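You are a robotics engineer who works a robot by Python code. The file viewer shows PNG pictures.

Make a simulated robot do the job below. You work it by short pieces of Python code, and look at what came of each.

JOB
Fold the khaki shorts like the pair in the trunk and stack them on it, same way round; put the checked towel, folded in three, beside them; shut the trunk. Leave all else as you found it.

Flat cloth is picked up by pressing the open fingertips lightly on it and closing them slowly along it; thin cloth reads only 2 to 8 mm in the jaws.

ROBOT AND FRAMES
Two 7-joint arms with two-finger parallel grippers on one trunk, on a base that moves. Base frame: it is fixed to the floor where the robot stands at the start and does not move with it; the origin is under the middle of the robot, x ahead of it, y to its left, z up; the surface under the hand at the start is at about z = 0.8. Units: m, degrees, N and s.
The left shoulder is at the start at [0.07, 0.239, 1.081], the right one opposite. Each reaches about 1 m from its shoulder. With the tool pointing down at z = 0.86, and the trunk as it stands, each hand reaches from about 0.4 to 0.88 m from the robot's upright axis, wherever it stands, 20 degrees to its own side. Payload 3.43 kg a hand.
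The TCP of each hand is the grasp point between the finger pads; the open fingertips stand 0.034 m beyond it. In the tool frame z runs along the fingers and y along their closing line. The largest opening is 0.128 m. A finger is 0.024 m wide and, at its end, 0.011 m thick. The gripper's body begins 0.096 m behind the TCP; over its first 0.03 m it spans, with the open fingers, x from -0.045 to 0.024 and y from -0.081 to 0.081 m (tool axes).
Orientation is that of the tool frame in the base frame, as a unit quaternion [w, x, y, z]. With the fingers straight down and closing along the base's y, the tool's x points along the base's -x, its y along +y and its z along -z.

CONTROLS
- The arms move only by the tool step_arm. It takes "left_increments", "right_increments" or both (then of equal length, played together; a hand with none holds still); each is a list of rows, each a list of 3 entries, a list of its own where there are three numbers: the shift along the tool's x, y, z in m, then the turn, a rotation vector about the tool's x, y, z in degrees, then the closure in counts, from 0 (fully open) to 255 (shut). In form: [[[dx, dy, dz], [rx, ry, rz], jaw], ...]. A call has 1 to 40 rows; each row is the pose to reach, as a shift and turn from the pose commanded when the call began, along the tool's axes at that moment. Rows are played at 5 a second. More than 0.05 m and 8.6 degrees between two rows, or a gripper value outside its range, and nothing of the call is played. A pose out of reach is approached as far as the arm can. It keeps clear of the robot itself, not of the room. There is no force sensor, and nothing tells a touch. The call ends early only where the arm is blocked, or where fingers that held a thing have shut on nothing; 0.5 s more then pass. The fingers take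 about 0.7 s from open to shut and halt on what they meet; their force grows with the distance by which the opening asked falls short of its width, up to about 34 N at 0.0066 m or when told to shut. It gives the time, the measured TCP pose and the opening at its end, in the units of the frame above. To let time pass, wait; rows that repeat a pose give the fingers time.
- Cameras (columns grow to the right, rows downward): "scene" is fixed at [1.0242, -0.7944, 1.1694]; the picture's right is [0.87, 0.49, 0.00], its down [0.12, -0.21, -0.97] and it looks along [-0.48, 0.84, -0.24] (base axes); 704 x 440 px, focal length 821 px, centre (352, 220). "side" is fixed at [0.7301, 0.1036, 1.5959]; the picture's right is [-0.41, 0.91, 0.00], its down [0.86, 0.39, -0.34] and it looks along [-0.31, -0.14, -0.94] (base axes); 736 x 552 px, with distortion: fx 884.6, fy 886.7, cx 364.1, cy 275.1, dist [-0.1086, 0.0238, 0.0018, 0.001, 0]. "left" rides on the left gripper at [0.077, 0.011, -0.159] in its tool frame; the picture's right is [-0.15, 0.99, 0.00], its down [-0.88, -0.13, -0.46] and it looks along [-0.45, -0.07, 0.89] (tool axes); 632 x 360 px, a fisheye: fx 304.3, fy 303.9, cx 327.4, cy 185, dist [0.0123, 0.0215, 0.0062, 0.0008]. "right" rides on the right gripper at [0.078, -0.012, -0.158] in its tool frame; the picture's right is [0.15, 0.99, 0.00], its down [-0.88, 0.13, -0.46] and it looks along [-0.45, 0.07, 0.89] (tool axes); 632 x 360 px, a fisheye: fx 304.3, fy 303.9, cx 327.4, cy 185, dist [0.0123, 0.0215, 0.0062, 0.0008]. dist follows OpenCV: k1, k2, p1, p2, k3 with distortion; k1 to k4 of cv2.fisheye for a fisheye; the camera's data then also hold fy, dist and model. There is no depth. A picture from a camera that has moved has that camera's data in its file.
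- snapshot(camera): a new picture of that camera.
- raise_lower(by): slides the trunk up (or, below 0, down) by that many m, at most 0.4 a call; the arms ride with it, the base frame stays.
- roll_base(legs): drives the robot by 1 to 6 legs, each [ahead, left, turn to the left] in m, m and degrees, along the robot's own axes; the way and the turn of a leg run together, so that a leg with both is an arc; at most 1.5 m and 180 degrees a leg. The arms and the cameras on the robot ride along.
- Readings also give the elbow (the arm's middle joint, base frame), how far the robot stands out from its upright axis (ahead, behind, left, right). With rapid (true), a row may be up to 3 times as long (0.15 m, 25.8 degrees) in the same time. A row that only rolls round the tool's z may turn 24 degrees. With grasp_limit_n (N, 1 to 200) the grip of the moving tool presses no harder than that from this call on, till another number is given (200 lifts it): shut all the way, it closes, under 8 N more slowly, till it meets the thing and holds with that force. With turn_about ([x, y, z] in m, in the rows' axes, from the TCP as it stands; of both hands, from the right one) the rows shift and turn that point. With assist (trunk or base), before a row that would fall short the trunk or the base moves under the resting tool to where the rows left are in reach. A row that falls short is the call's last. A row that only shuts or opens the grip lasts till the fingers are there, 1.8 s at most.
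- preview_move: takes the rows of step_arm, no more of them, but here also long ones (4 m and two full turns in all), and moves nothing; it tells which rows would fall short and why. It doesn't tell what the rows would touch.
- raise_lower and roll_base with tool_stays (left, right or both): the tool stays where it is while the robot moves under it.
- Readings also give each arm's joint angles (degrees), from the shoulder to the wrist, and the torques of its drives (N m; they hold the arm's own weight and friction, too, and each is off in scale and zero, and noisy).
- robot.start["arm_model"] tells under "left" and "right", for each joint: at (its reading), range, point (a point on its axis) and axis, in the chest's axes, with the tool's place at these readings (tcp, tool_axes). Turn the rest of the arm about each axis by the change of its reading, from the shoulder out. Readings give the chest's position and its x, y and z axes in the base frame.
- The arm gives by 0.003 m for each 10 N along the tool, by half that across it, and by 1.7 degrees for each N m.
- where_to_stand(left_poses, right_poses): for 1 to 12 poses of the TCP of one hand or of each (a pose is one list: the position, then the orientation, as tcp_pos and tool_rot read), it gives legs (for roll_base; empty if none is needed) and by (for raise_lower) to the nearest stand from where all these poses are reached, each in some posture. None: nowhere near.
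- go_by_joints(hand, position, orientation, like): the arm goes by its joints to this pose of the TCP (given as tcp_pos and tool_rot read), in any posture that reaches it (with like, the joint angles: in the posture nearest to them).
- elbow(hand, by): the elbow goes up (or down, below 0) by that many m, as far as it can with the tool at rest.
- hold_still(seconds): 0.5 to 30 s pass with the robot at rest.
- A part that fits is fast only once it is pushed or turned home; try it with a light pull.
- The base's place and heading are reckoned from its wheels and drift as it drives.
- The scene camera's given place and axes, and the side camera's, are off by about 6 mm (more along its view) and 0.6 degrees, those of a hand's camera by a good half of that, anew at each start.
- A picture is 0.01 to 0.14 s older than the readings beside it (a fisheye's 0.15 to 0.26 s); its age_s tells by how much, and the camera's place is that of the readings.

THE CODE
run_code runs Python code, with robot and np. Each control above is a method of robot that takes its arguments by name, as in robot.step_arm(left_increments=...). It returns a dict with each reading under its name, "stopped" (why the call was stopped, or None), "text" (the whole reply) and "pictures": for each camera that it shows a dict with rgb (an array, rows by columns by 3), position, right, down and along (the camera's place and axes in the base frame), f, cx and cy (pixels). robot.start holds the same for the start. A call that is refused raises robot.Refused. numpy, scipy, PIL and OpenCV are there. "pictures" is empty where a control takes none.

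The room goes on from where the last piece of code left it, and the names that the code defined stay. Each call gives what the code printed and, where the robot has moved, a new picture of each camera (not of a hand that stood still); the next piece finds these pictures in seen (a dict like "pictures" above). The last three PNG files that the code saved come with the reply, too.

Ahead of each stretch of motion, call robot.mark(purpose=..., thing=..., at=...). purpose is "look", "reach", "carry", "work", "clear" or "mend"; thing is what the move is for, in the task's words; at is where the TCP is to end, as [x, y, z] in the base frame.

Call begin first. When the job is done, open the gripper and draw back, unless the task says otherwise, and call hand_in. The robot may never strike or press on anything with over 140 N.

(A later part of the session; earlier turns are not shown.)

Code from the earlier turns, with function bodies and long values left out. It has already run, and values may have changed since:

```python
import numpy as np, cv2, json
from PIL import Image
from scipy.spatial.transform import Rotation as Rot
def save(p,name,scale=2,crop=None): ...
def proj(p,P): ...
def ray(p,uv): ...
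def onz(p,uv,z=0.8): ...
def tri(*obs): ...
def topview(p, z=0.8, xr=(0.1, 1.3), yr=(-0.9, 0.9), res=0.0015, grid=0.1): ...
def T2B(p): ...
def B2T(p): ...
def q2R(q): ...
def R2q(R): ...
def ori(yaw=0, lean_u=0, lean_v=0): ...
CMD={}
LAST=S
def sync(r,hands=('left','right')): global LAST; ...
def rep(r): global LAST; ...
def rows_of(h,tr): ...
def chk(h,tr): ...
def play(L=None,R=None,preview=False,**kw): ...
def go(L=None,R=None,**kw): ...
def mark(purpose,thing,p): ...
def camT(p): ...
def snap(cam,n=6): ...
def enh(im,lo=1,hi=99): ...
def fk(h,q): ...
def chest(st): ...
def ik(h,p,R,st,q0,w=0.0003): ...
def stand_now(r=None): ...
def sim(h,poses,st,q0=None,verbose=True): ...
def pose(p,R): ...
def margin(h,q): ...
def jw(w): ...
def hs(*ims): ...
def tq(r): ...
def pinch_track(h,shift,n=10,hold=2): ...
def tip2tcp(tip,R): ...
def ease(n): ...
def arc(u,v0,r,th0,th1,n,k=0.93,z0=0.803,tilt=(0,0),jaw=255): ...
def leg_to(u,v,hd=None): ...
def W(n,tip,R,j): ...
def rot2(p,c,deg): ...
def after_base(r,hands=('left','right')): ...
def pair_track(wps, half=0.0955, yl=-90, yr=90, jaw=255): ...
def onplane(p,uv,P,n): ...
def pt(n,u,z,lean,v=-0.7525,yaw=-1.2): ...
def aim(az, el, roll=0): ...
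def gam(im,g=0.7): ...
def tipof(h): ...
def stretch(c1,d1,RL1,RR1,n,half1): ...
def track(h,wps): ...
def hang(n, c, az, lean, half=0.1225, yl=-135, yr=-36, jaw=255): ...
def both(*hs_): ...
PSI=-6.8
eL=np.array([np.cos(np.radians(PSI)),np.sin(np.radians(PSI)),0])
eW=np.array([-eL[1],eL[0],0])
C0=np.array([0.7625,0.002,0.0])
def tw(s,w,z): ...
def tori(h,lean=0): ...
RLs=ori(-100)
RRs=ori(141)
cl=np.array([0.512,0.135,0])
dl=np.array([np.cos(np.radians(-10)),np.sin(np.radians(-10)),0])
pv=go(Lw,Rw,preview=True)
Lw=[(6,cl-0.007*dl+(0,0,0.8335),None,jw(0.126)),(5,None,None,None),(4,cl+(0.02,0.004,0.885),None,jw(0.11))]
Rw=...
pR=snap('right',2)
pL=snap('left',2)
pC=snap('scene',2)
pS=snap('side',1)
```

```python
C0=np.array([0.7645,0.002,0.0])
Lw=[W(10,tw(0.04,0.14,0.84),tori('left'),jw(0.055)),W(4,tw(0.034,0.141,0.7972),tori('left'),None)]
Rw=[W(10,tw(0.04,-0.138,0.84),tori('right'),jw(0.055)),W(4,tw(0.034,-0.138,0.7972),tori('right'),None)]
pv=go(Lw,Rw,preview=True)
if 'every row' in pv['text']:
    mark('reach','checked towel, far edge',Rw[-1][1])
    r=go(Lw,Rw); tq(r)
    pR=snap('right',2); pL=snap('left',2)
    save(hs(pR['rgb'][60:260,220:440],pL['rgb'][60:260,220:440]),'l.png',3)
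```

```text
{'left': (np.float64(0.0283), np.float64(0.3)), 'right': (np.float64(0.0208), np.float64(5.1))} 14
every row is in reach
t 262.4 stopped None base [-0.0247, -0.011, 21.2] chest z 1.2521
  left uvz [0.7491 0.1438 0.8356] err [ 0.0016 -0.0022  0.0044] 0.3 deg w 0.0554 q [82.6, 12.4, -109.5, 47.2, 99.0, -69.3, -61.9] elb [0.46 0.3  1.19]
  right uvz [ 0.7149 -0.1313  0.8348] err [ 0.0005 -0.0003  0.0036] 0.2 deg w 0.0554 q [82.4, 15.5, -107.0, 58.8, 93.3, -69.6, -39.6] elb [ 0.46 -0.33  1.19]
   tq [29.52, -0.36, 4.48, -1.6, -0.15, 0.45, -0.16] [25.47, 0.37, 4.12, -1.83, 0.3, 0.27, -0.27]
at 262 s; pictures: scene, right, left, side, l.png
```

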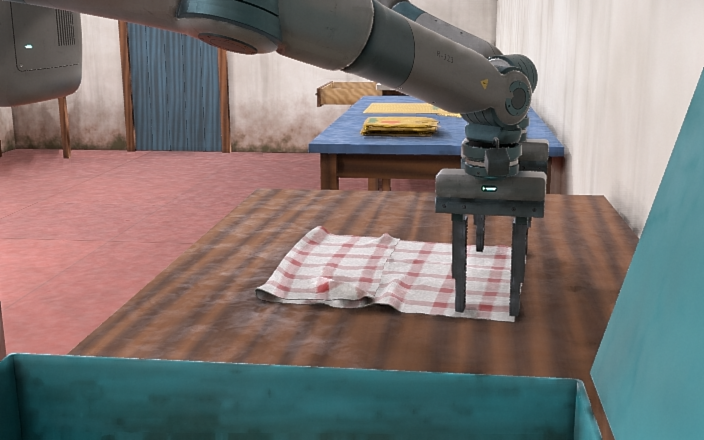

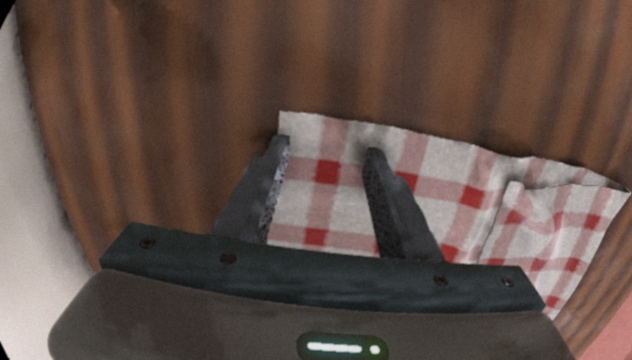

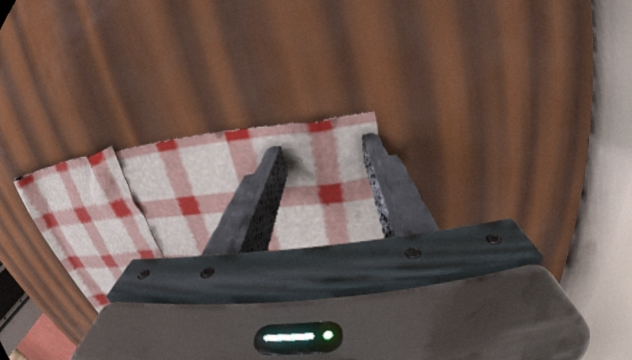

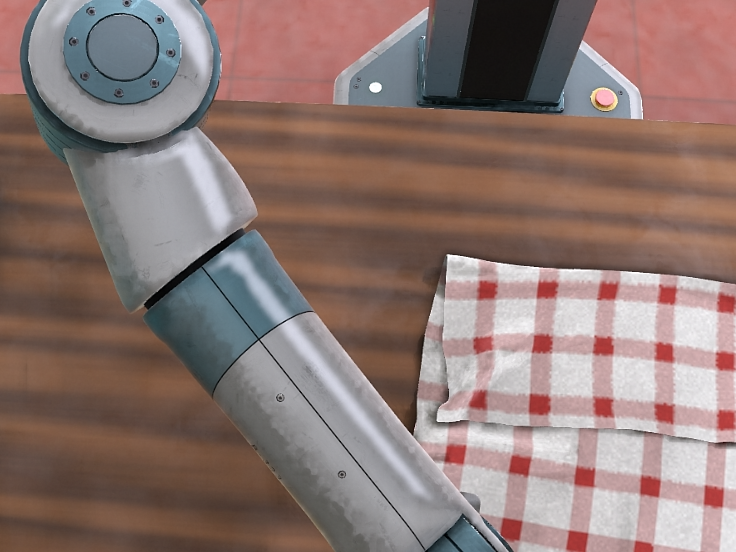

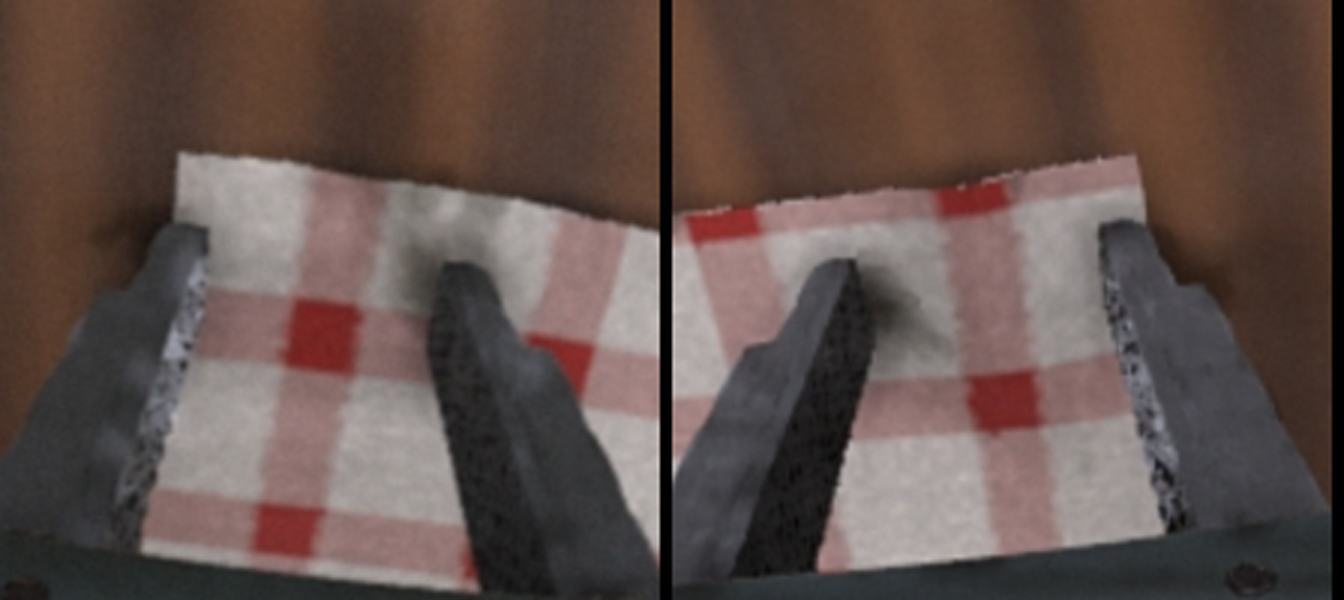

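```python
mark('work','checked towel, pinch the far edge',CMD['right'][0]-0.023*eL)
r=play(pinch_track('left',-0.023*eL,n=11),pinch_track('right',-0.023*eL,n=11))
if r['stopped']:
    r=go([(3,None,None,255)],[(3,None,None,255)])
pR=snap('right',2); pL=snap('left',2); pC=snap('scene',1)
save(hs(pR['rgb'][60:260,220:440],pL['rgb'][60:260,220:440]),'l.png',3); save(gam(pC['rgb'][215:330,235:540],1),'c.png',5)
```

```text
t 265.4 stopped None base [-0.0247, -0.011, 21.2] chest z 1.252
  left uvz [0.7269 0.146  0.8356] err [ 0.0023 -0.0028  0.0044] 0.7 deg w 0.0023 q [83.8, 16.4, -110.2, 57.4, 96.5, -67.5, -55.6] elb [0.46 0.33 1.2 ]
  right uvz [ 0.6929 -0.1287  0.8354] err [ 0.0013 -0.0004  0.0042] 0.7 deg w 0.0074 q [83.1, 18.1, -107.5, 66.8, 90.9, -68.6, -33.7] elb [ 0.45 -0.35  1.19]
at 265 s; pictures: scene, right, left, side, l.png, c.png
```

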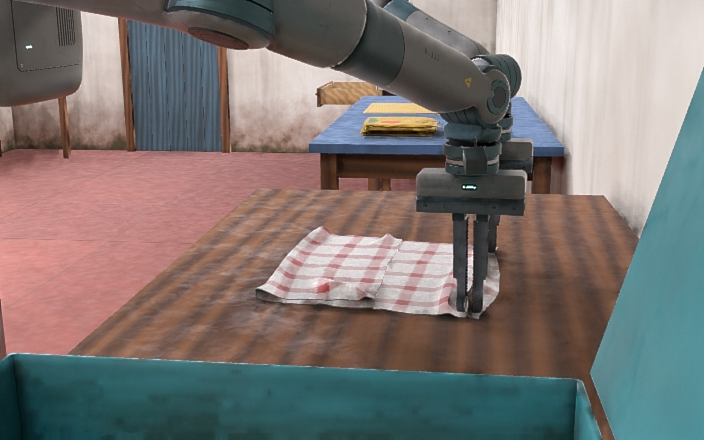

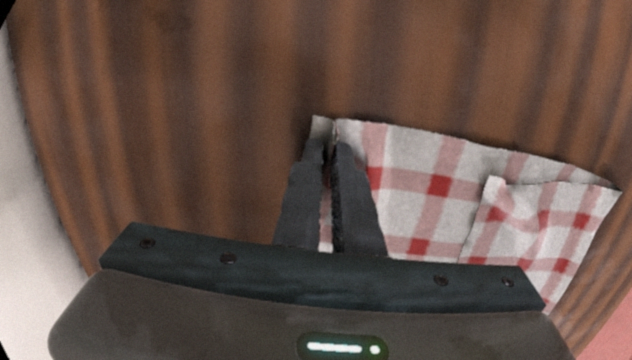

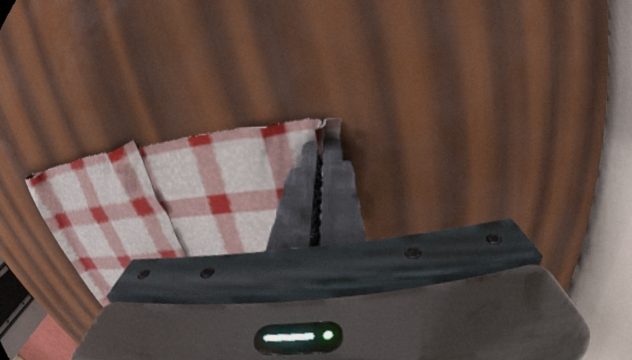

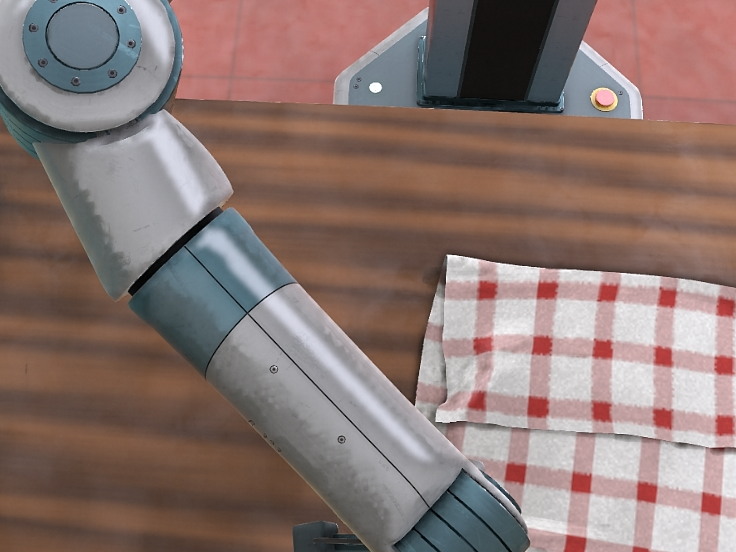

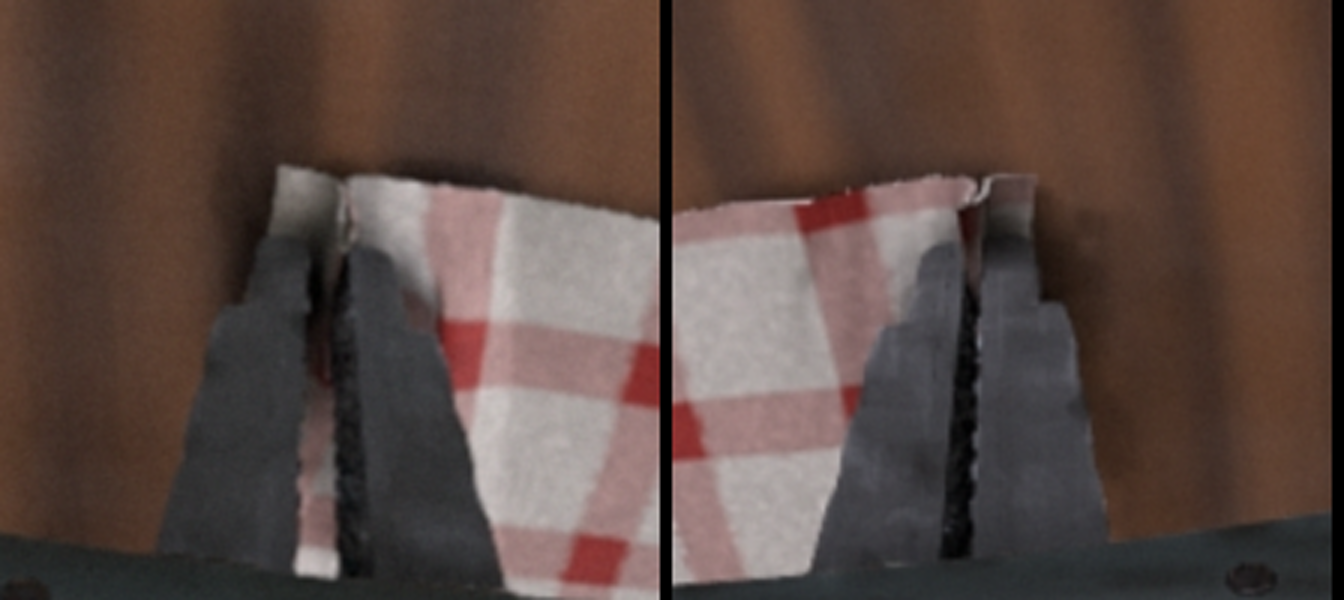

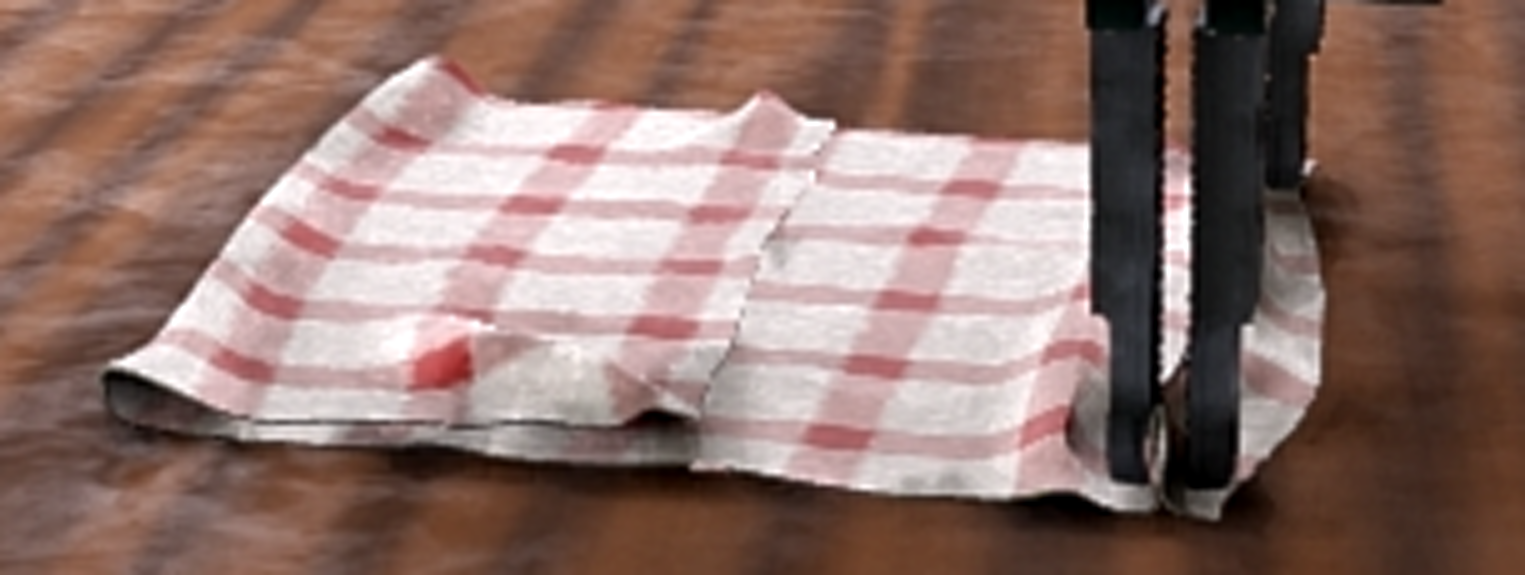

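```python
def flip(h,end,H,lean,n):
    a=tipof(h); a[2]=0.802; end=np.array(end,float); out=[]
    for s in ease(n):
        th=np.pi*s; f=(1-np.cos(th))/2; p=a+(end-a)*f; p[2]+=H*np.sin(th)
        R=tori(h,lean*s); out.append((tip2tcp(p,R),R,255))
    return out
La=flip('left',(0.508,0.177,0.822),0.08,35,20); Ra=flip('right',(0.49,-0.096,0.822),0.075,35,20)
pv=play(La,Ra,preview=True)
if 'every row' in pv['text']:
    mark('work','checked towel, second fold',Ra[-1][0])
    r=play(La,Ra)
    pR=snap('right',2); pL=snap('left',2); pC=snap('scene',2); pS=snap('side',1)
    Image.fromarray(hs(*[topview(p,0.806,(0.35,0.75),(-0.22,0.28),0.0008,0.05) for p in (pS,pR,pL)])).save('s.png')
    save(gam(pC['rgb'][215:330,235:540],1),'c.png',5)
```

```text
{'left': (np.float64(0.0227), np.float64(2.2)), 'right': (np.float64(0.0213), np.float64(2.2))} 20
every row is in reach
t 270.0 stopped None base [-0.0247, -0.011, 21.2] chest z 1.252
  left uvz [0.4896 0.1771 0.8504] err [ 0.001  -0.0022  0.0005] 0.3 deg w 0.0023 q [81.8, 41.3, -122.5, 133.4, 20.8, -74.4, 16.1] elb [0.38 0.5  1.19]
  right uvz [ 0.4706 -0.0933  0.849 ] err [ 0.      0.0004 -0.0009] 0.2 deg w 0.0031 q [82.4, 20.3, -122.7, 129.8, 31.5, -90.4, 39.4] elb [ 0.45 -0.37  1.18]
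at 270 s; pictures: scene, right, left, side, s.png, c.png
```

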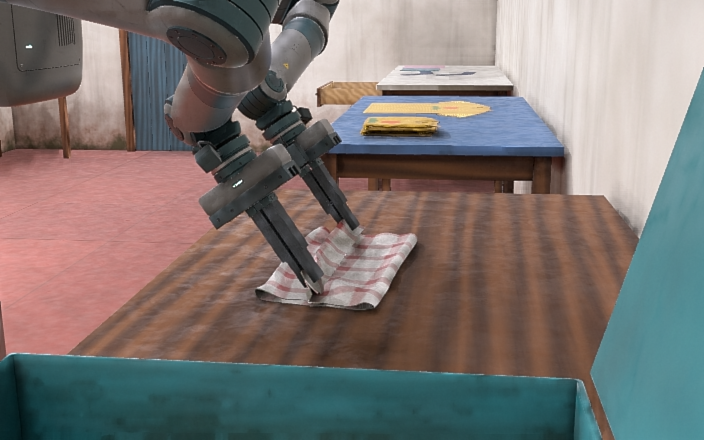

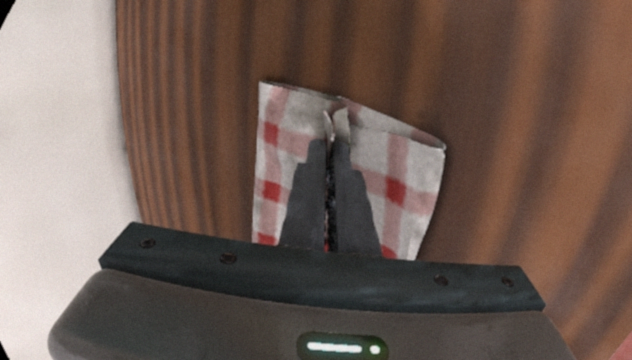

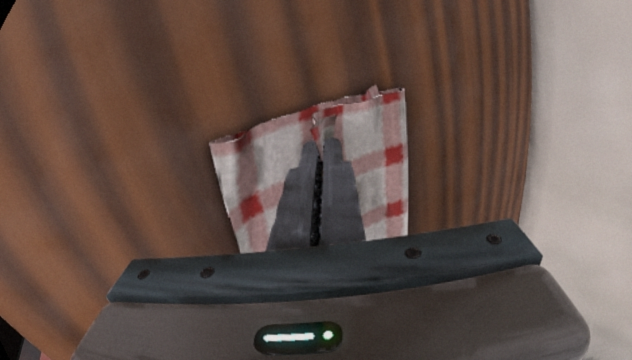

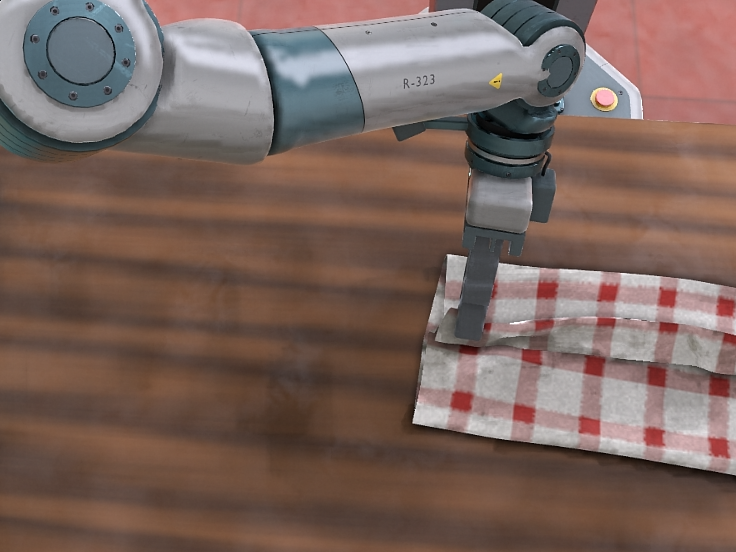

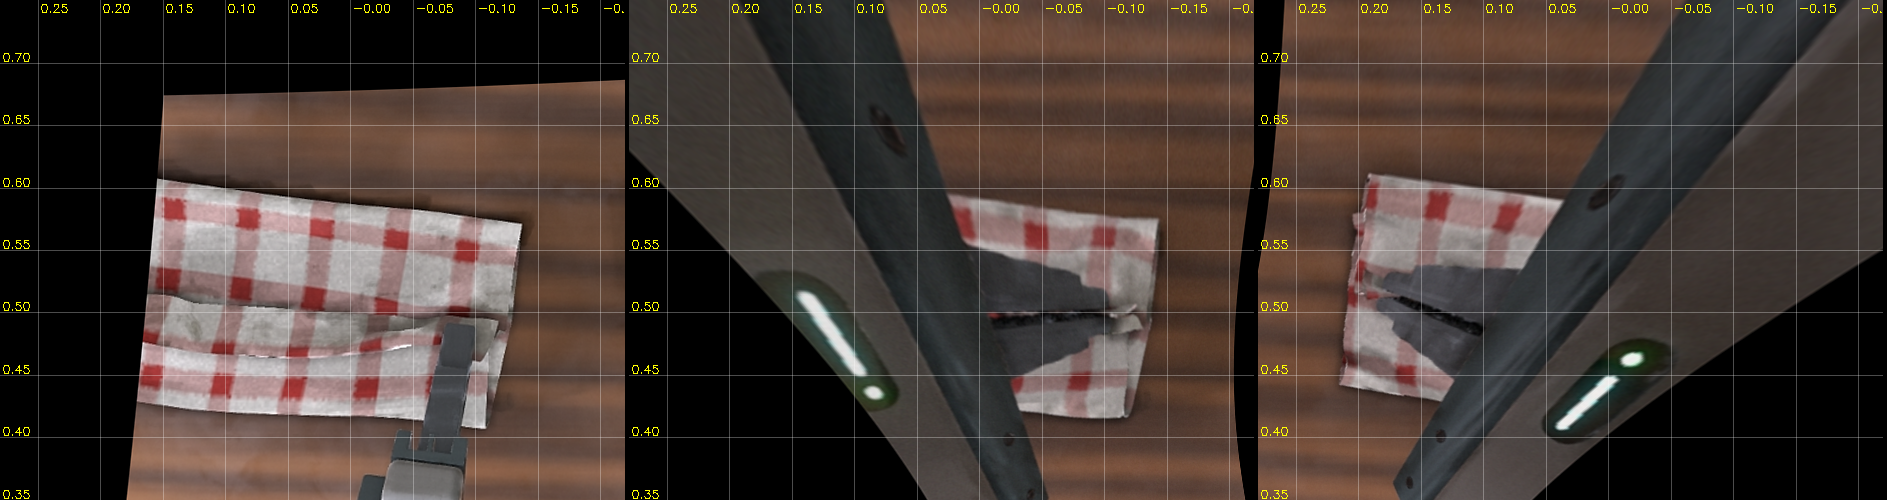

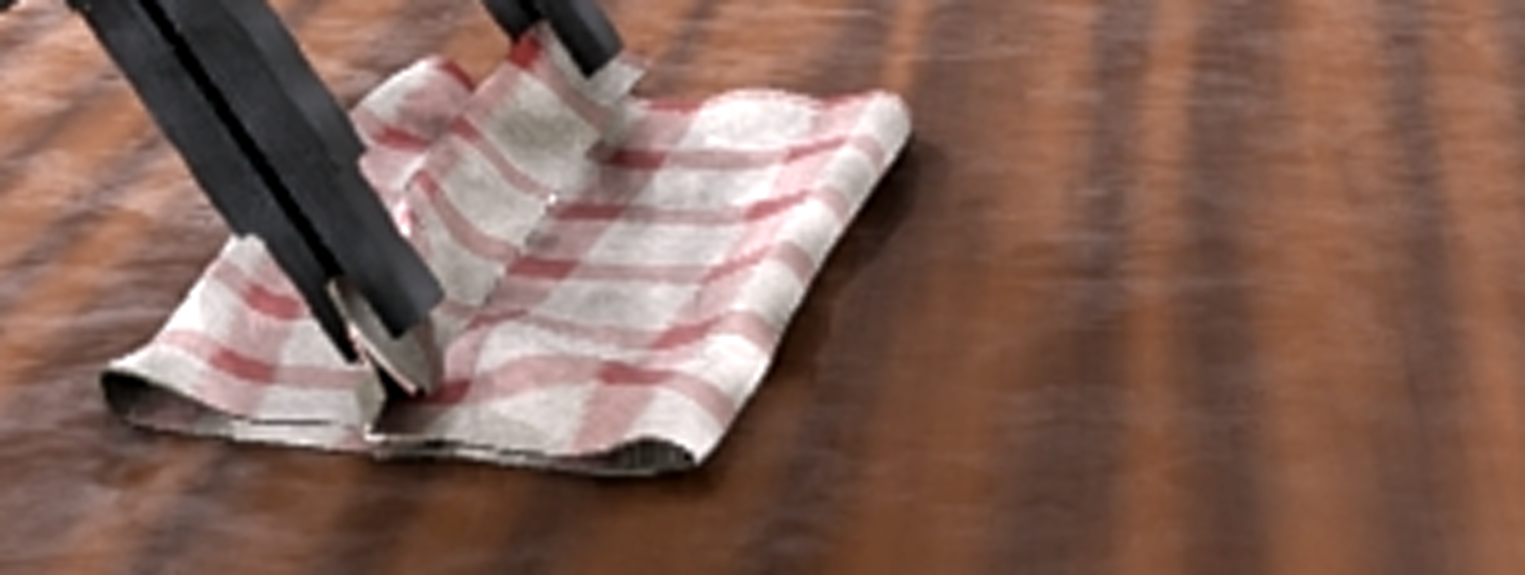

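```python
def rel(h,p):
    p=np.array(p,float)
    return [W(4,p-0.012*eL+(0,0,0.823),tori(h,24),jw(0.028)),W(4,p-0.05*eL+(0,0,0.820),tori(h,10),jw(0.03)),W(4,p-0.098*eL+(0,0,0.826),tori(h,2),jw(0.035)),W(5,p-0.07*eL+(0,0,0.885),tori(h,0),jw(0.055))]
Lw=rel('left',(0.508,0.177,0)); Rw=rel('right',(0.49,-0.096,0))
pv=go(Lw,Rw,preview=True)
if 'every row' in pv['text']:
    mark('clear','checked towel',Rw[-1][1])
    r=go(Lw,Rw)
    pR=snap('right',2); pL=snap('left',2); pC=snap('scene',2); pS=snap('side',1)
    Image.fromarray(hs(*[topview(p,0.808,(0.35,0.75),(-0.22,0.28),0.0008,0.05) for p in (pS,pR,pL)])).save('s.png')
    save(gam(pC['rgb'][215:330,235:540],1),'c.png',5)
```

```text
{'left': (np.float64(0.0176), np.float64(3.5)), 'right': (np.float64(0.0176), np.float64(3.5))} 17
every row is in reach
t 273.8 stopped None base [-0.0247, -0.011, 21.2] chest z 1.2514
  left uvz [0.4383 0.1828 0.9192] err [-0.0002 -0.0025  0.0002] 0.6 deg w 0.0554 q [99.1, 40.2, -119.1, 128.0, 80.2, -67.1, -8.3] elb [0.39 0.49 1.29]
  right uvz [ 0.42   -0.087   0.9179] err [-0.0005  0.0008 -0.0011] 0.3 deg w 0.055 q [92.1, 26.9, -109.8, 126.0, 79.8, -74.0, 16.9] elb [ 0.44 -0.41  1.26]
at 274 s; pictures: scene, right, left, side, s.png, c.png
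```

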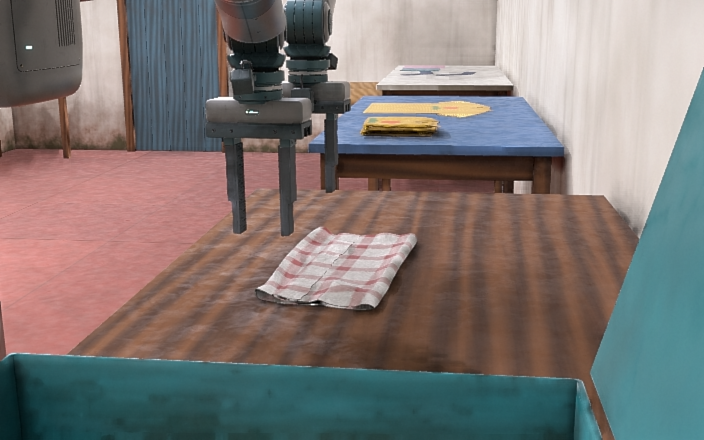

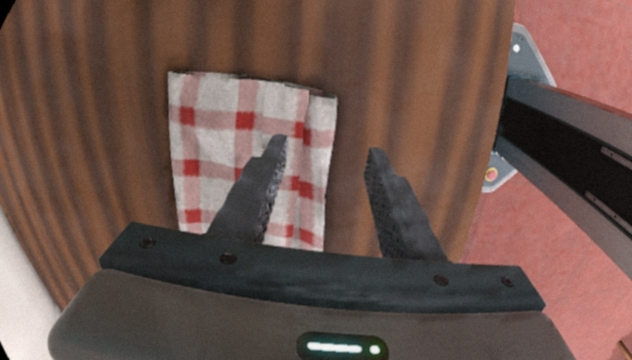

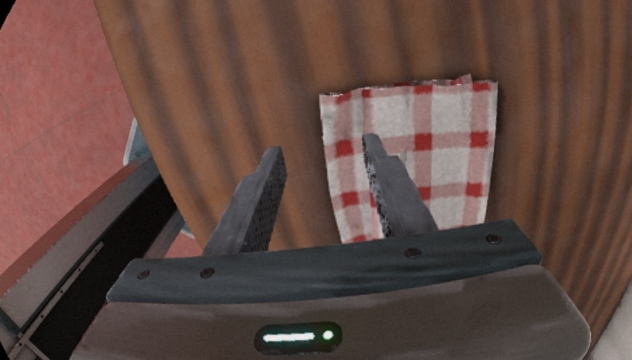

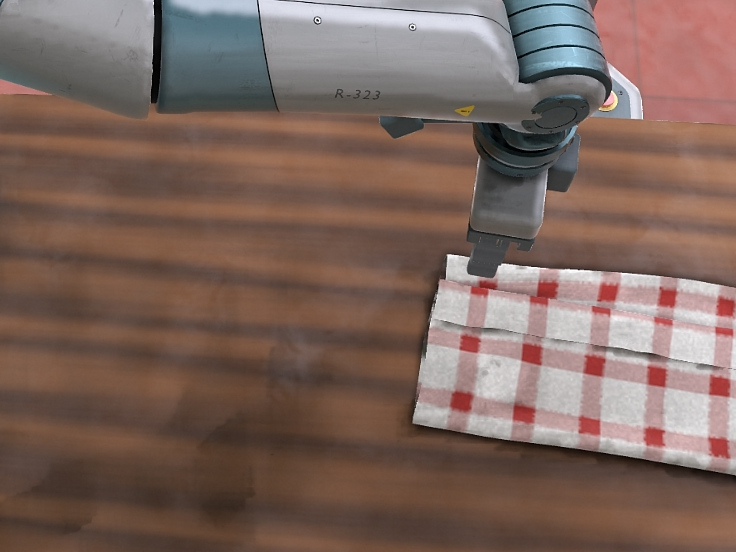

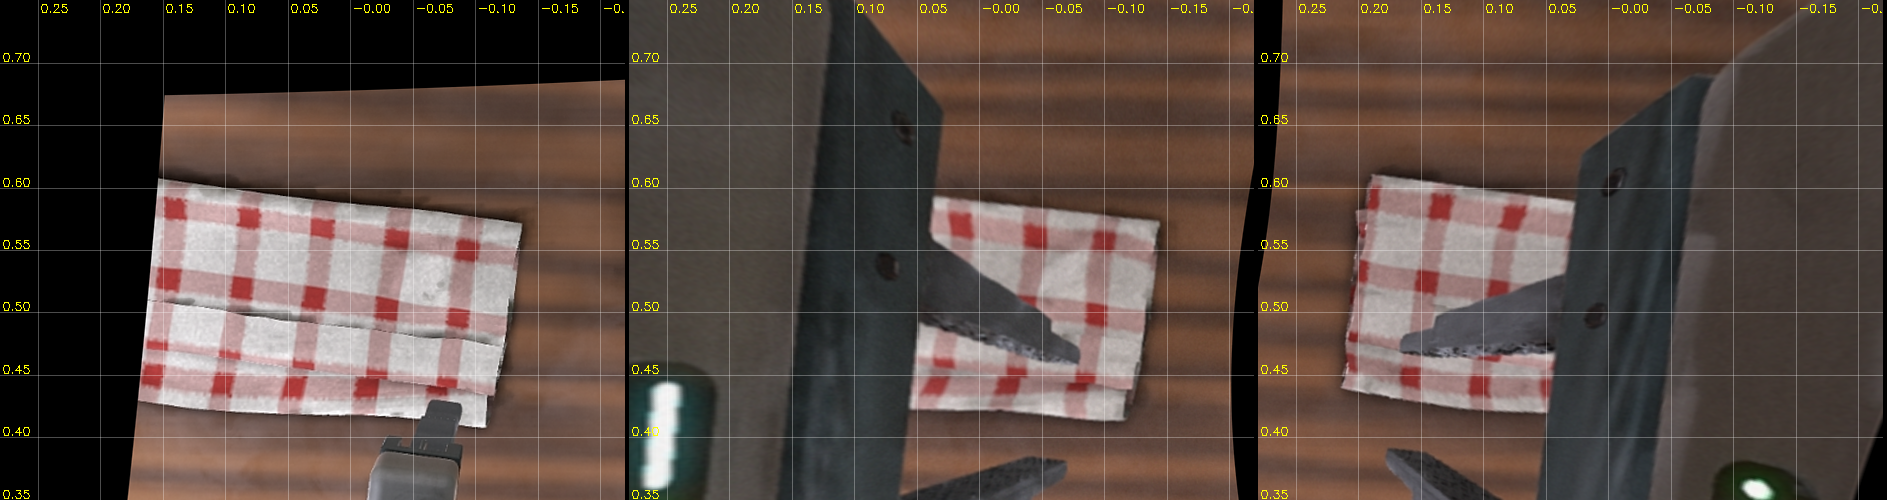

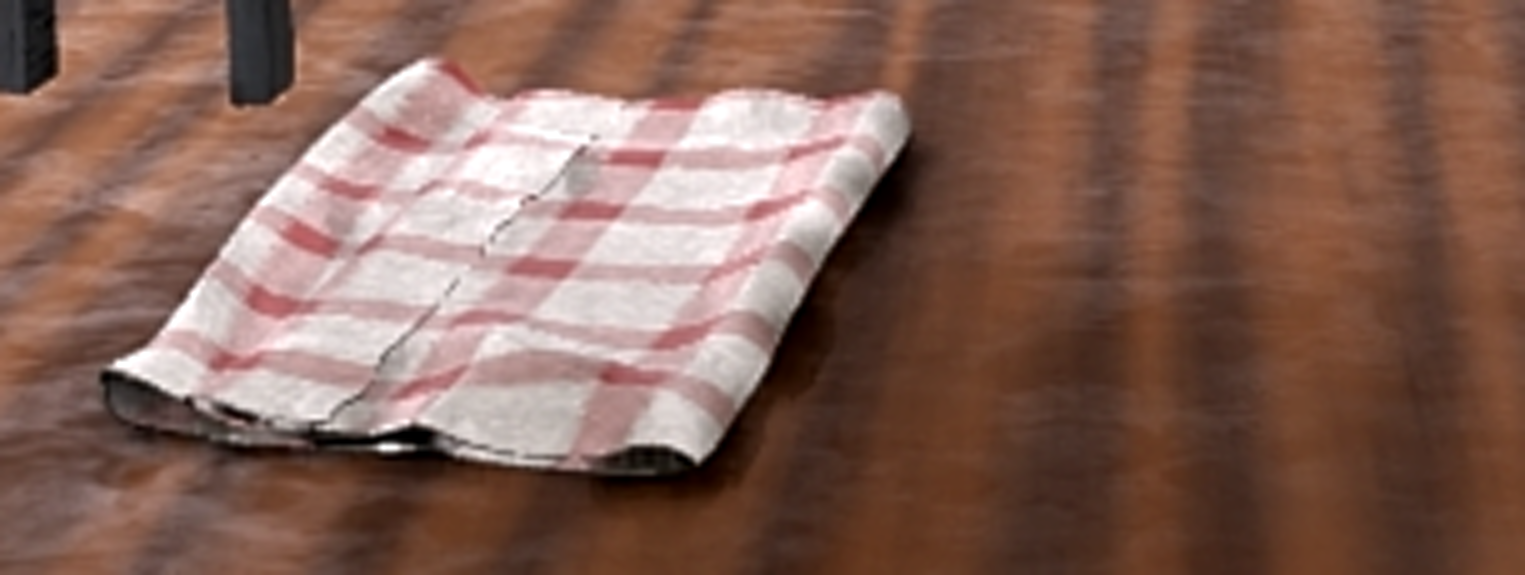

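```python
ps=snap('side'); pc=snap('scene'); pl=snap('left'); pr=snap('right')
from PIL import Image
def tosave(im,name): Image.fromarray(np.asarray(im).astype(np.uint8)).save(name)
save(ps,'side.png',2); save(pc,'scene.png',2)
import cv2
tosave(np.vstack([cv2.resize(pl['rgb'],None,fx=2,fy=2),cv2.resize(pr['rgb'],None,fx=2,fy=2)]),'hands.png')
```

```text
at 274 s; pictures: side.png, scene.png, hands.png
```

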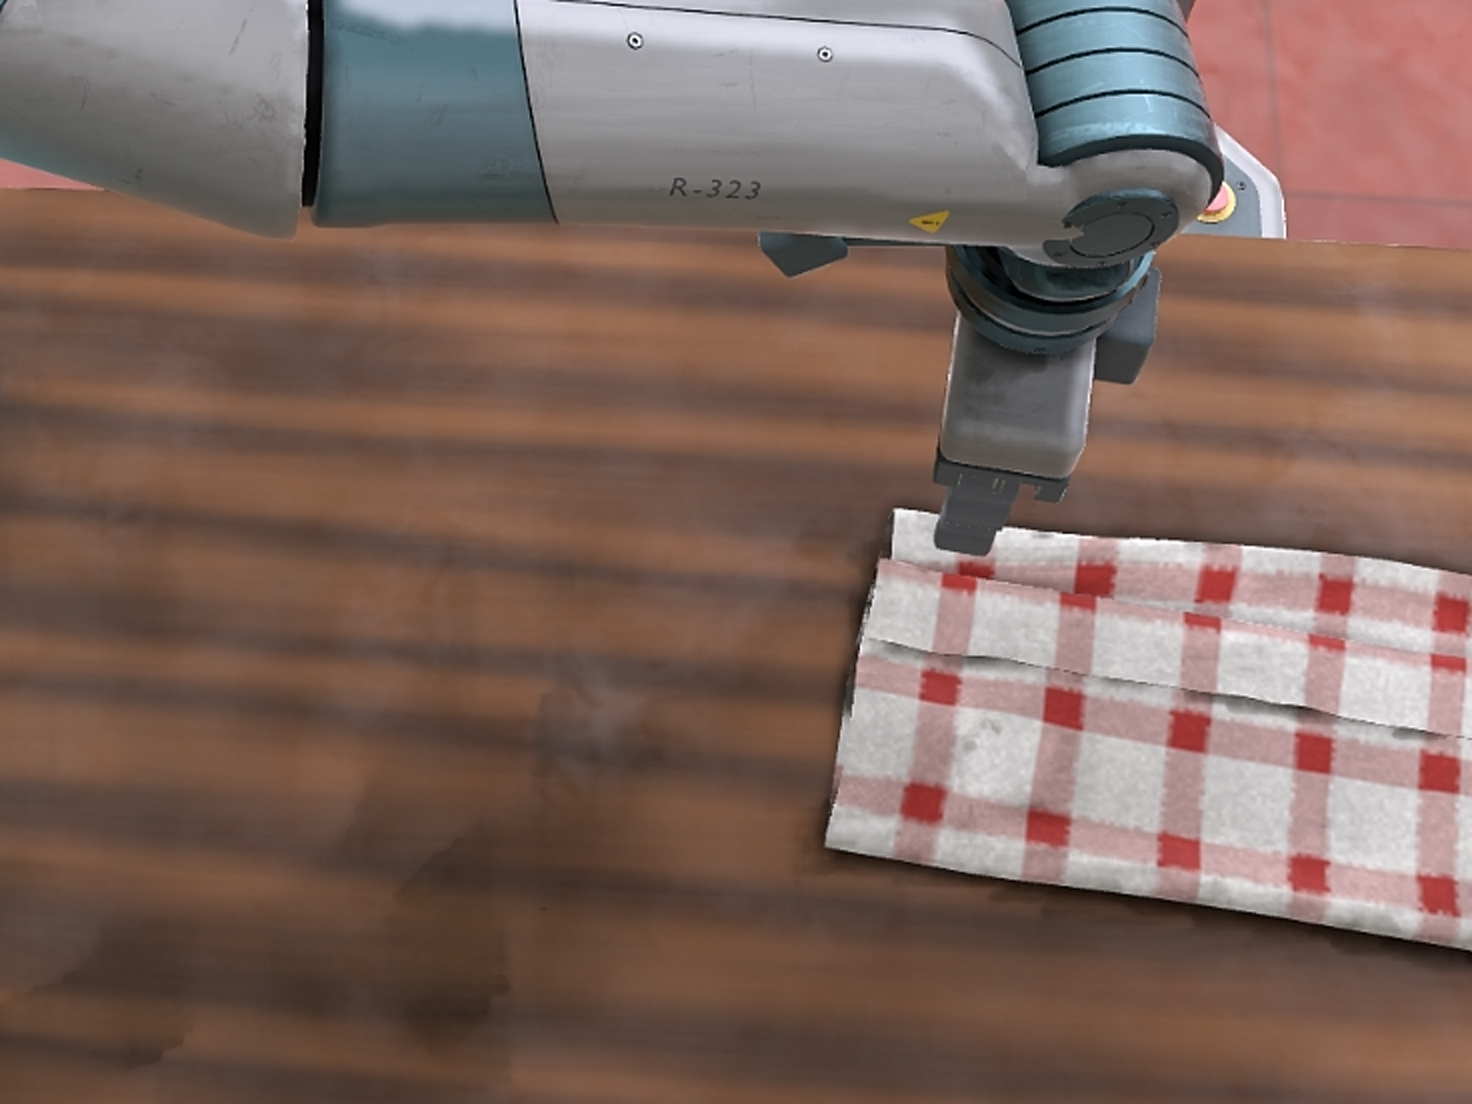

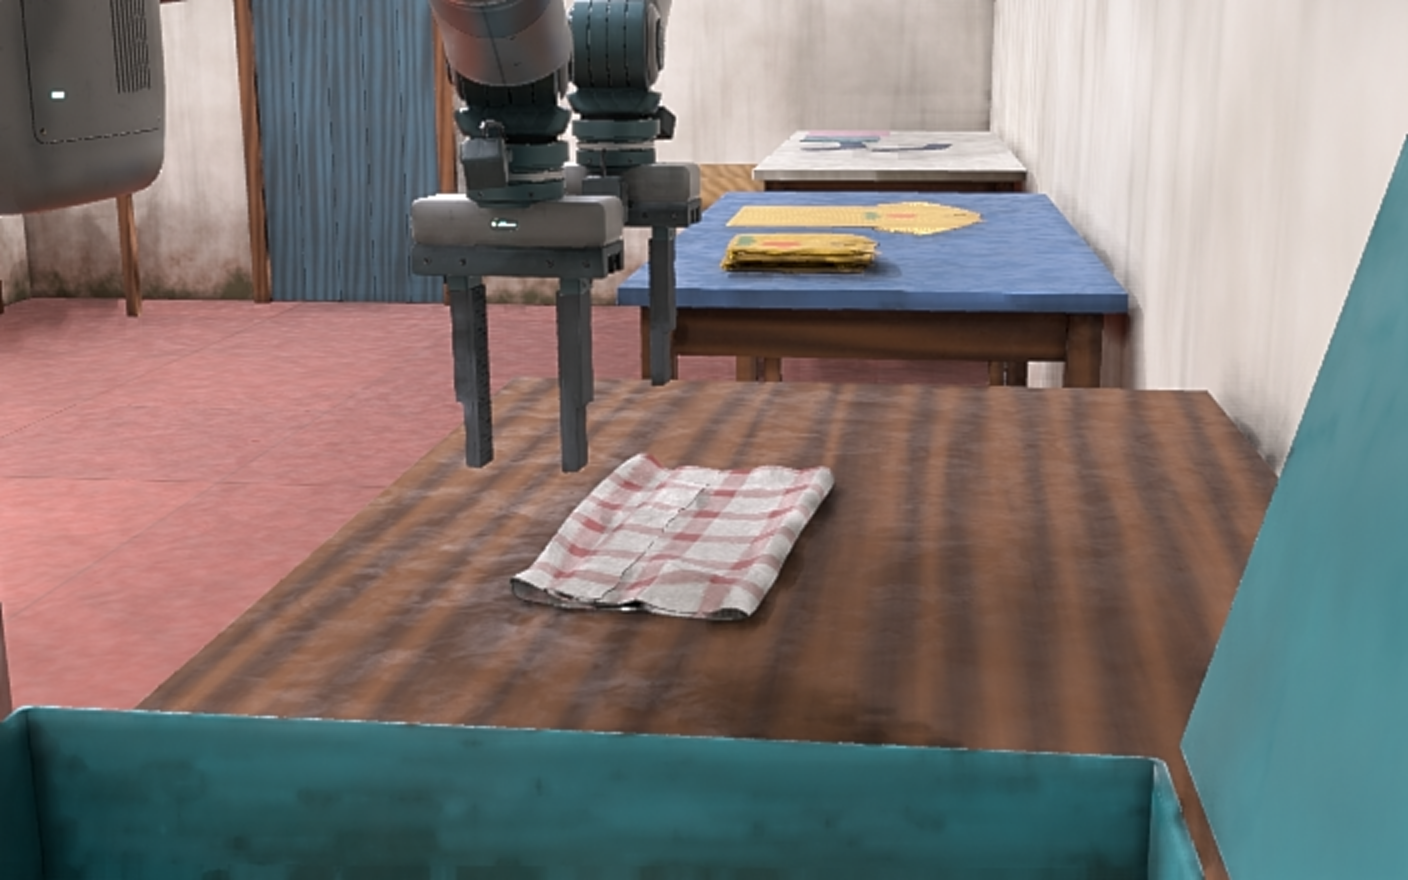

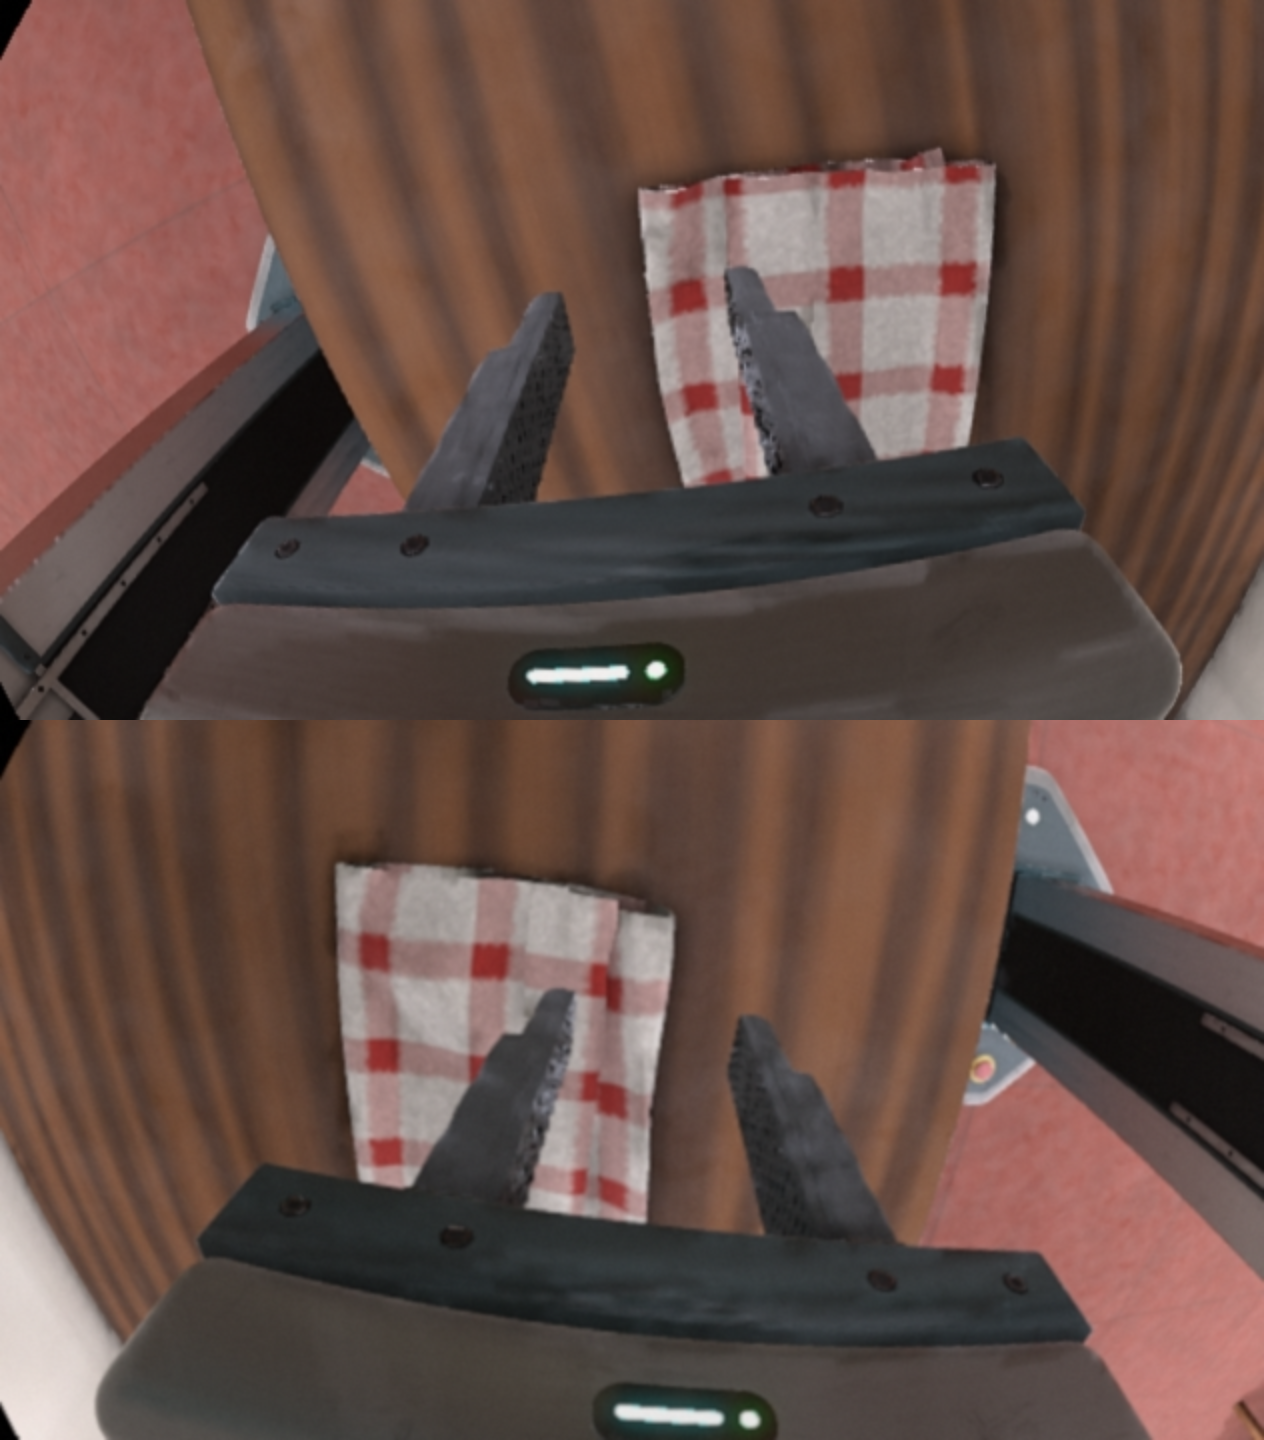

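```python
pc=snap('scene',16); ps=snap('side',10)
save(pc,'scene.png',8,(245,220,425,320))
save(topview(ps,z=0.806,xr=(0.36,0.66),yr=(-0.18,0.24),res=0.0004,grid=0.05),'top.png',1)
print(LAST['left_joint angles'],LAST['right_joint angles'])
print(LAST.keys())
```

```text
[99.1, 40.2, -119.1, 128.0, 80.2, -67.1, -8.3] [92.1, 26.9, -109.8, 126.0, 79.8, -74.0, 16.9]
dict_keys(['stopped', 'text', 'clock', 'left_tcp_pos', 'left_tool_rot', 'left_width', 'left_joint angles', 'left_joint torques', 'left_elbow', 'right_tcp_pos', 'right_tool_rot', 'right_width', 'right_joint angles', 'right_joint torques', 'right_elbow', "left joints allow a turn about the tool's z of", "right joints allow a turn about the tool's z of", 'trunk travel left (down, up)', 'robot x, y, heading', 'stands out', 'chest position', 'chest axes', 'pictures'])
at 274 s; pictures: scene.png, top.png
```

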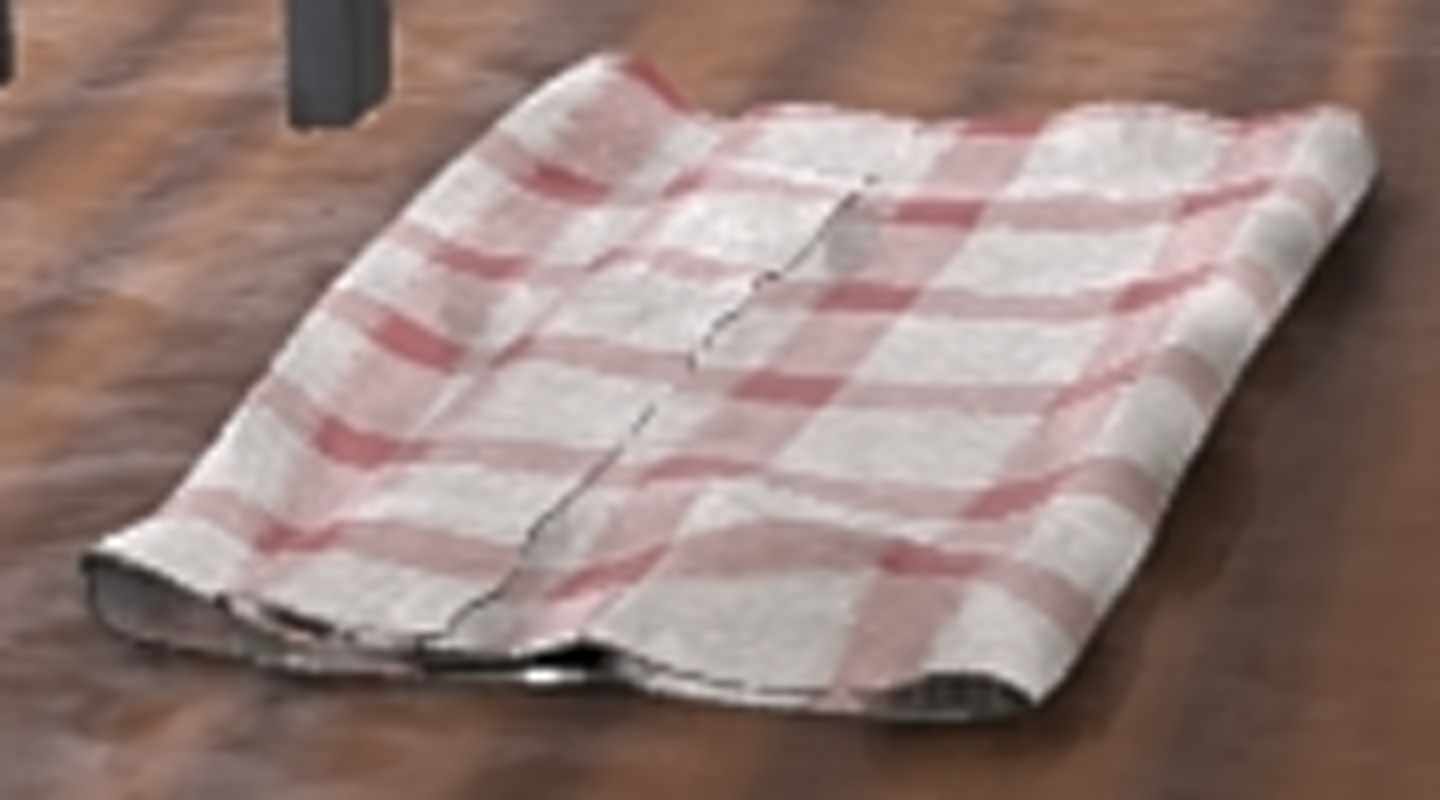

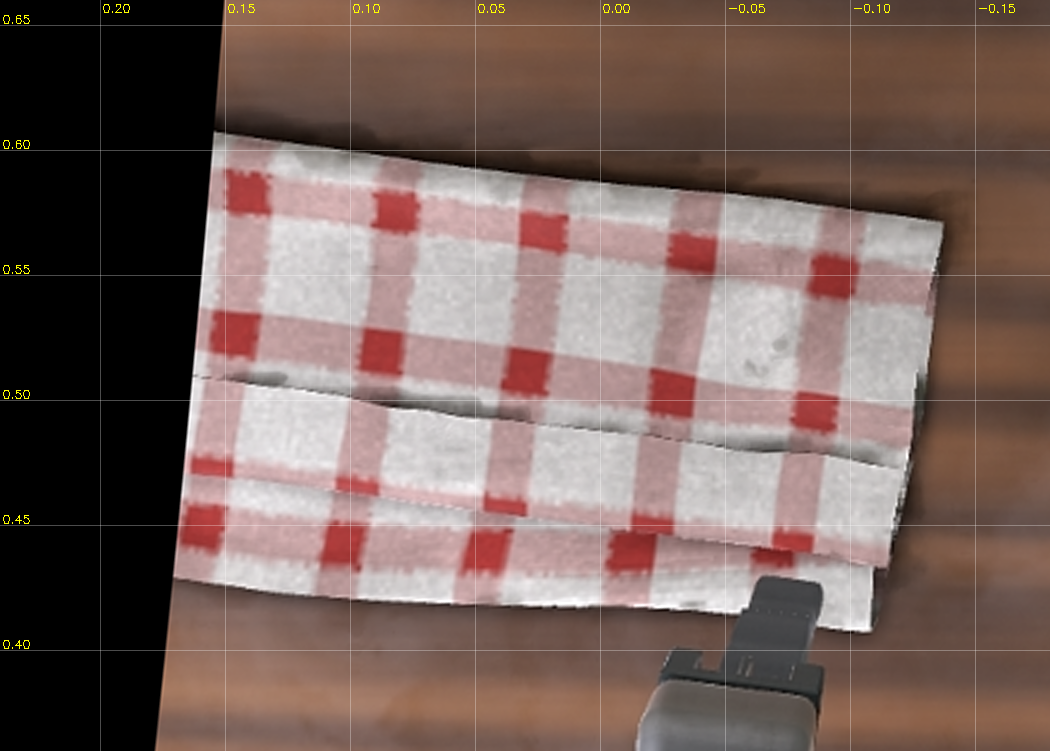

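```python
a=topview(pl,z=0.806,xr=(0.38,0.64),yr=(0.05,0.25),res=0.0004,grid=0.05)
b=topview(pr,z=0.806,xr=(0.38,0.64),yr=(-0.18,0.02),res=0.0004,grid=0.05)
save(hs(enh(a),enh(b)),'top.png',1)
print(PSI,eL,eW)
eU=np.array([np.cos(np.radians(PSI)),np.sin(np.radians(PSI)),0]); eV=np.array([-eU[1],eU[0],0])
EL=np.array([0.5095,0.157,0]); ER=np.array([0.480,-0.087,0])
def land(h,E):
    R=tori(h); p=E+0.027*eU
    return [(6,p+[-0.008,0,0.868],R,jw(0.016)),(3,p+[0,0,0.845],R,jw(0.016)),(3,p+[0,0,0.8355],R,jw(0.016))]
r=go(land('left',EL),land('right',ER),preview=True)
```

```text
-6.8 [ 0.993  -0.1184  0.    ] [0.1184 0.993  0.    ]
{'left': (np.float64(0.0226), np.float64(0.0)), 'right': (np.float64(0.0191), np.float64(0.0))} 12
every row is in reach
at 274 s; pictures: scene, side, top.png
```

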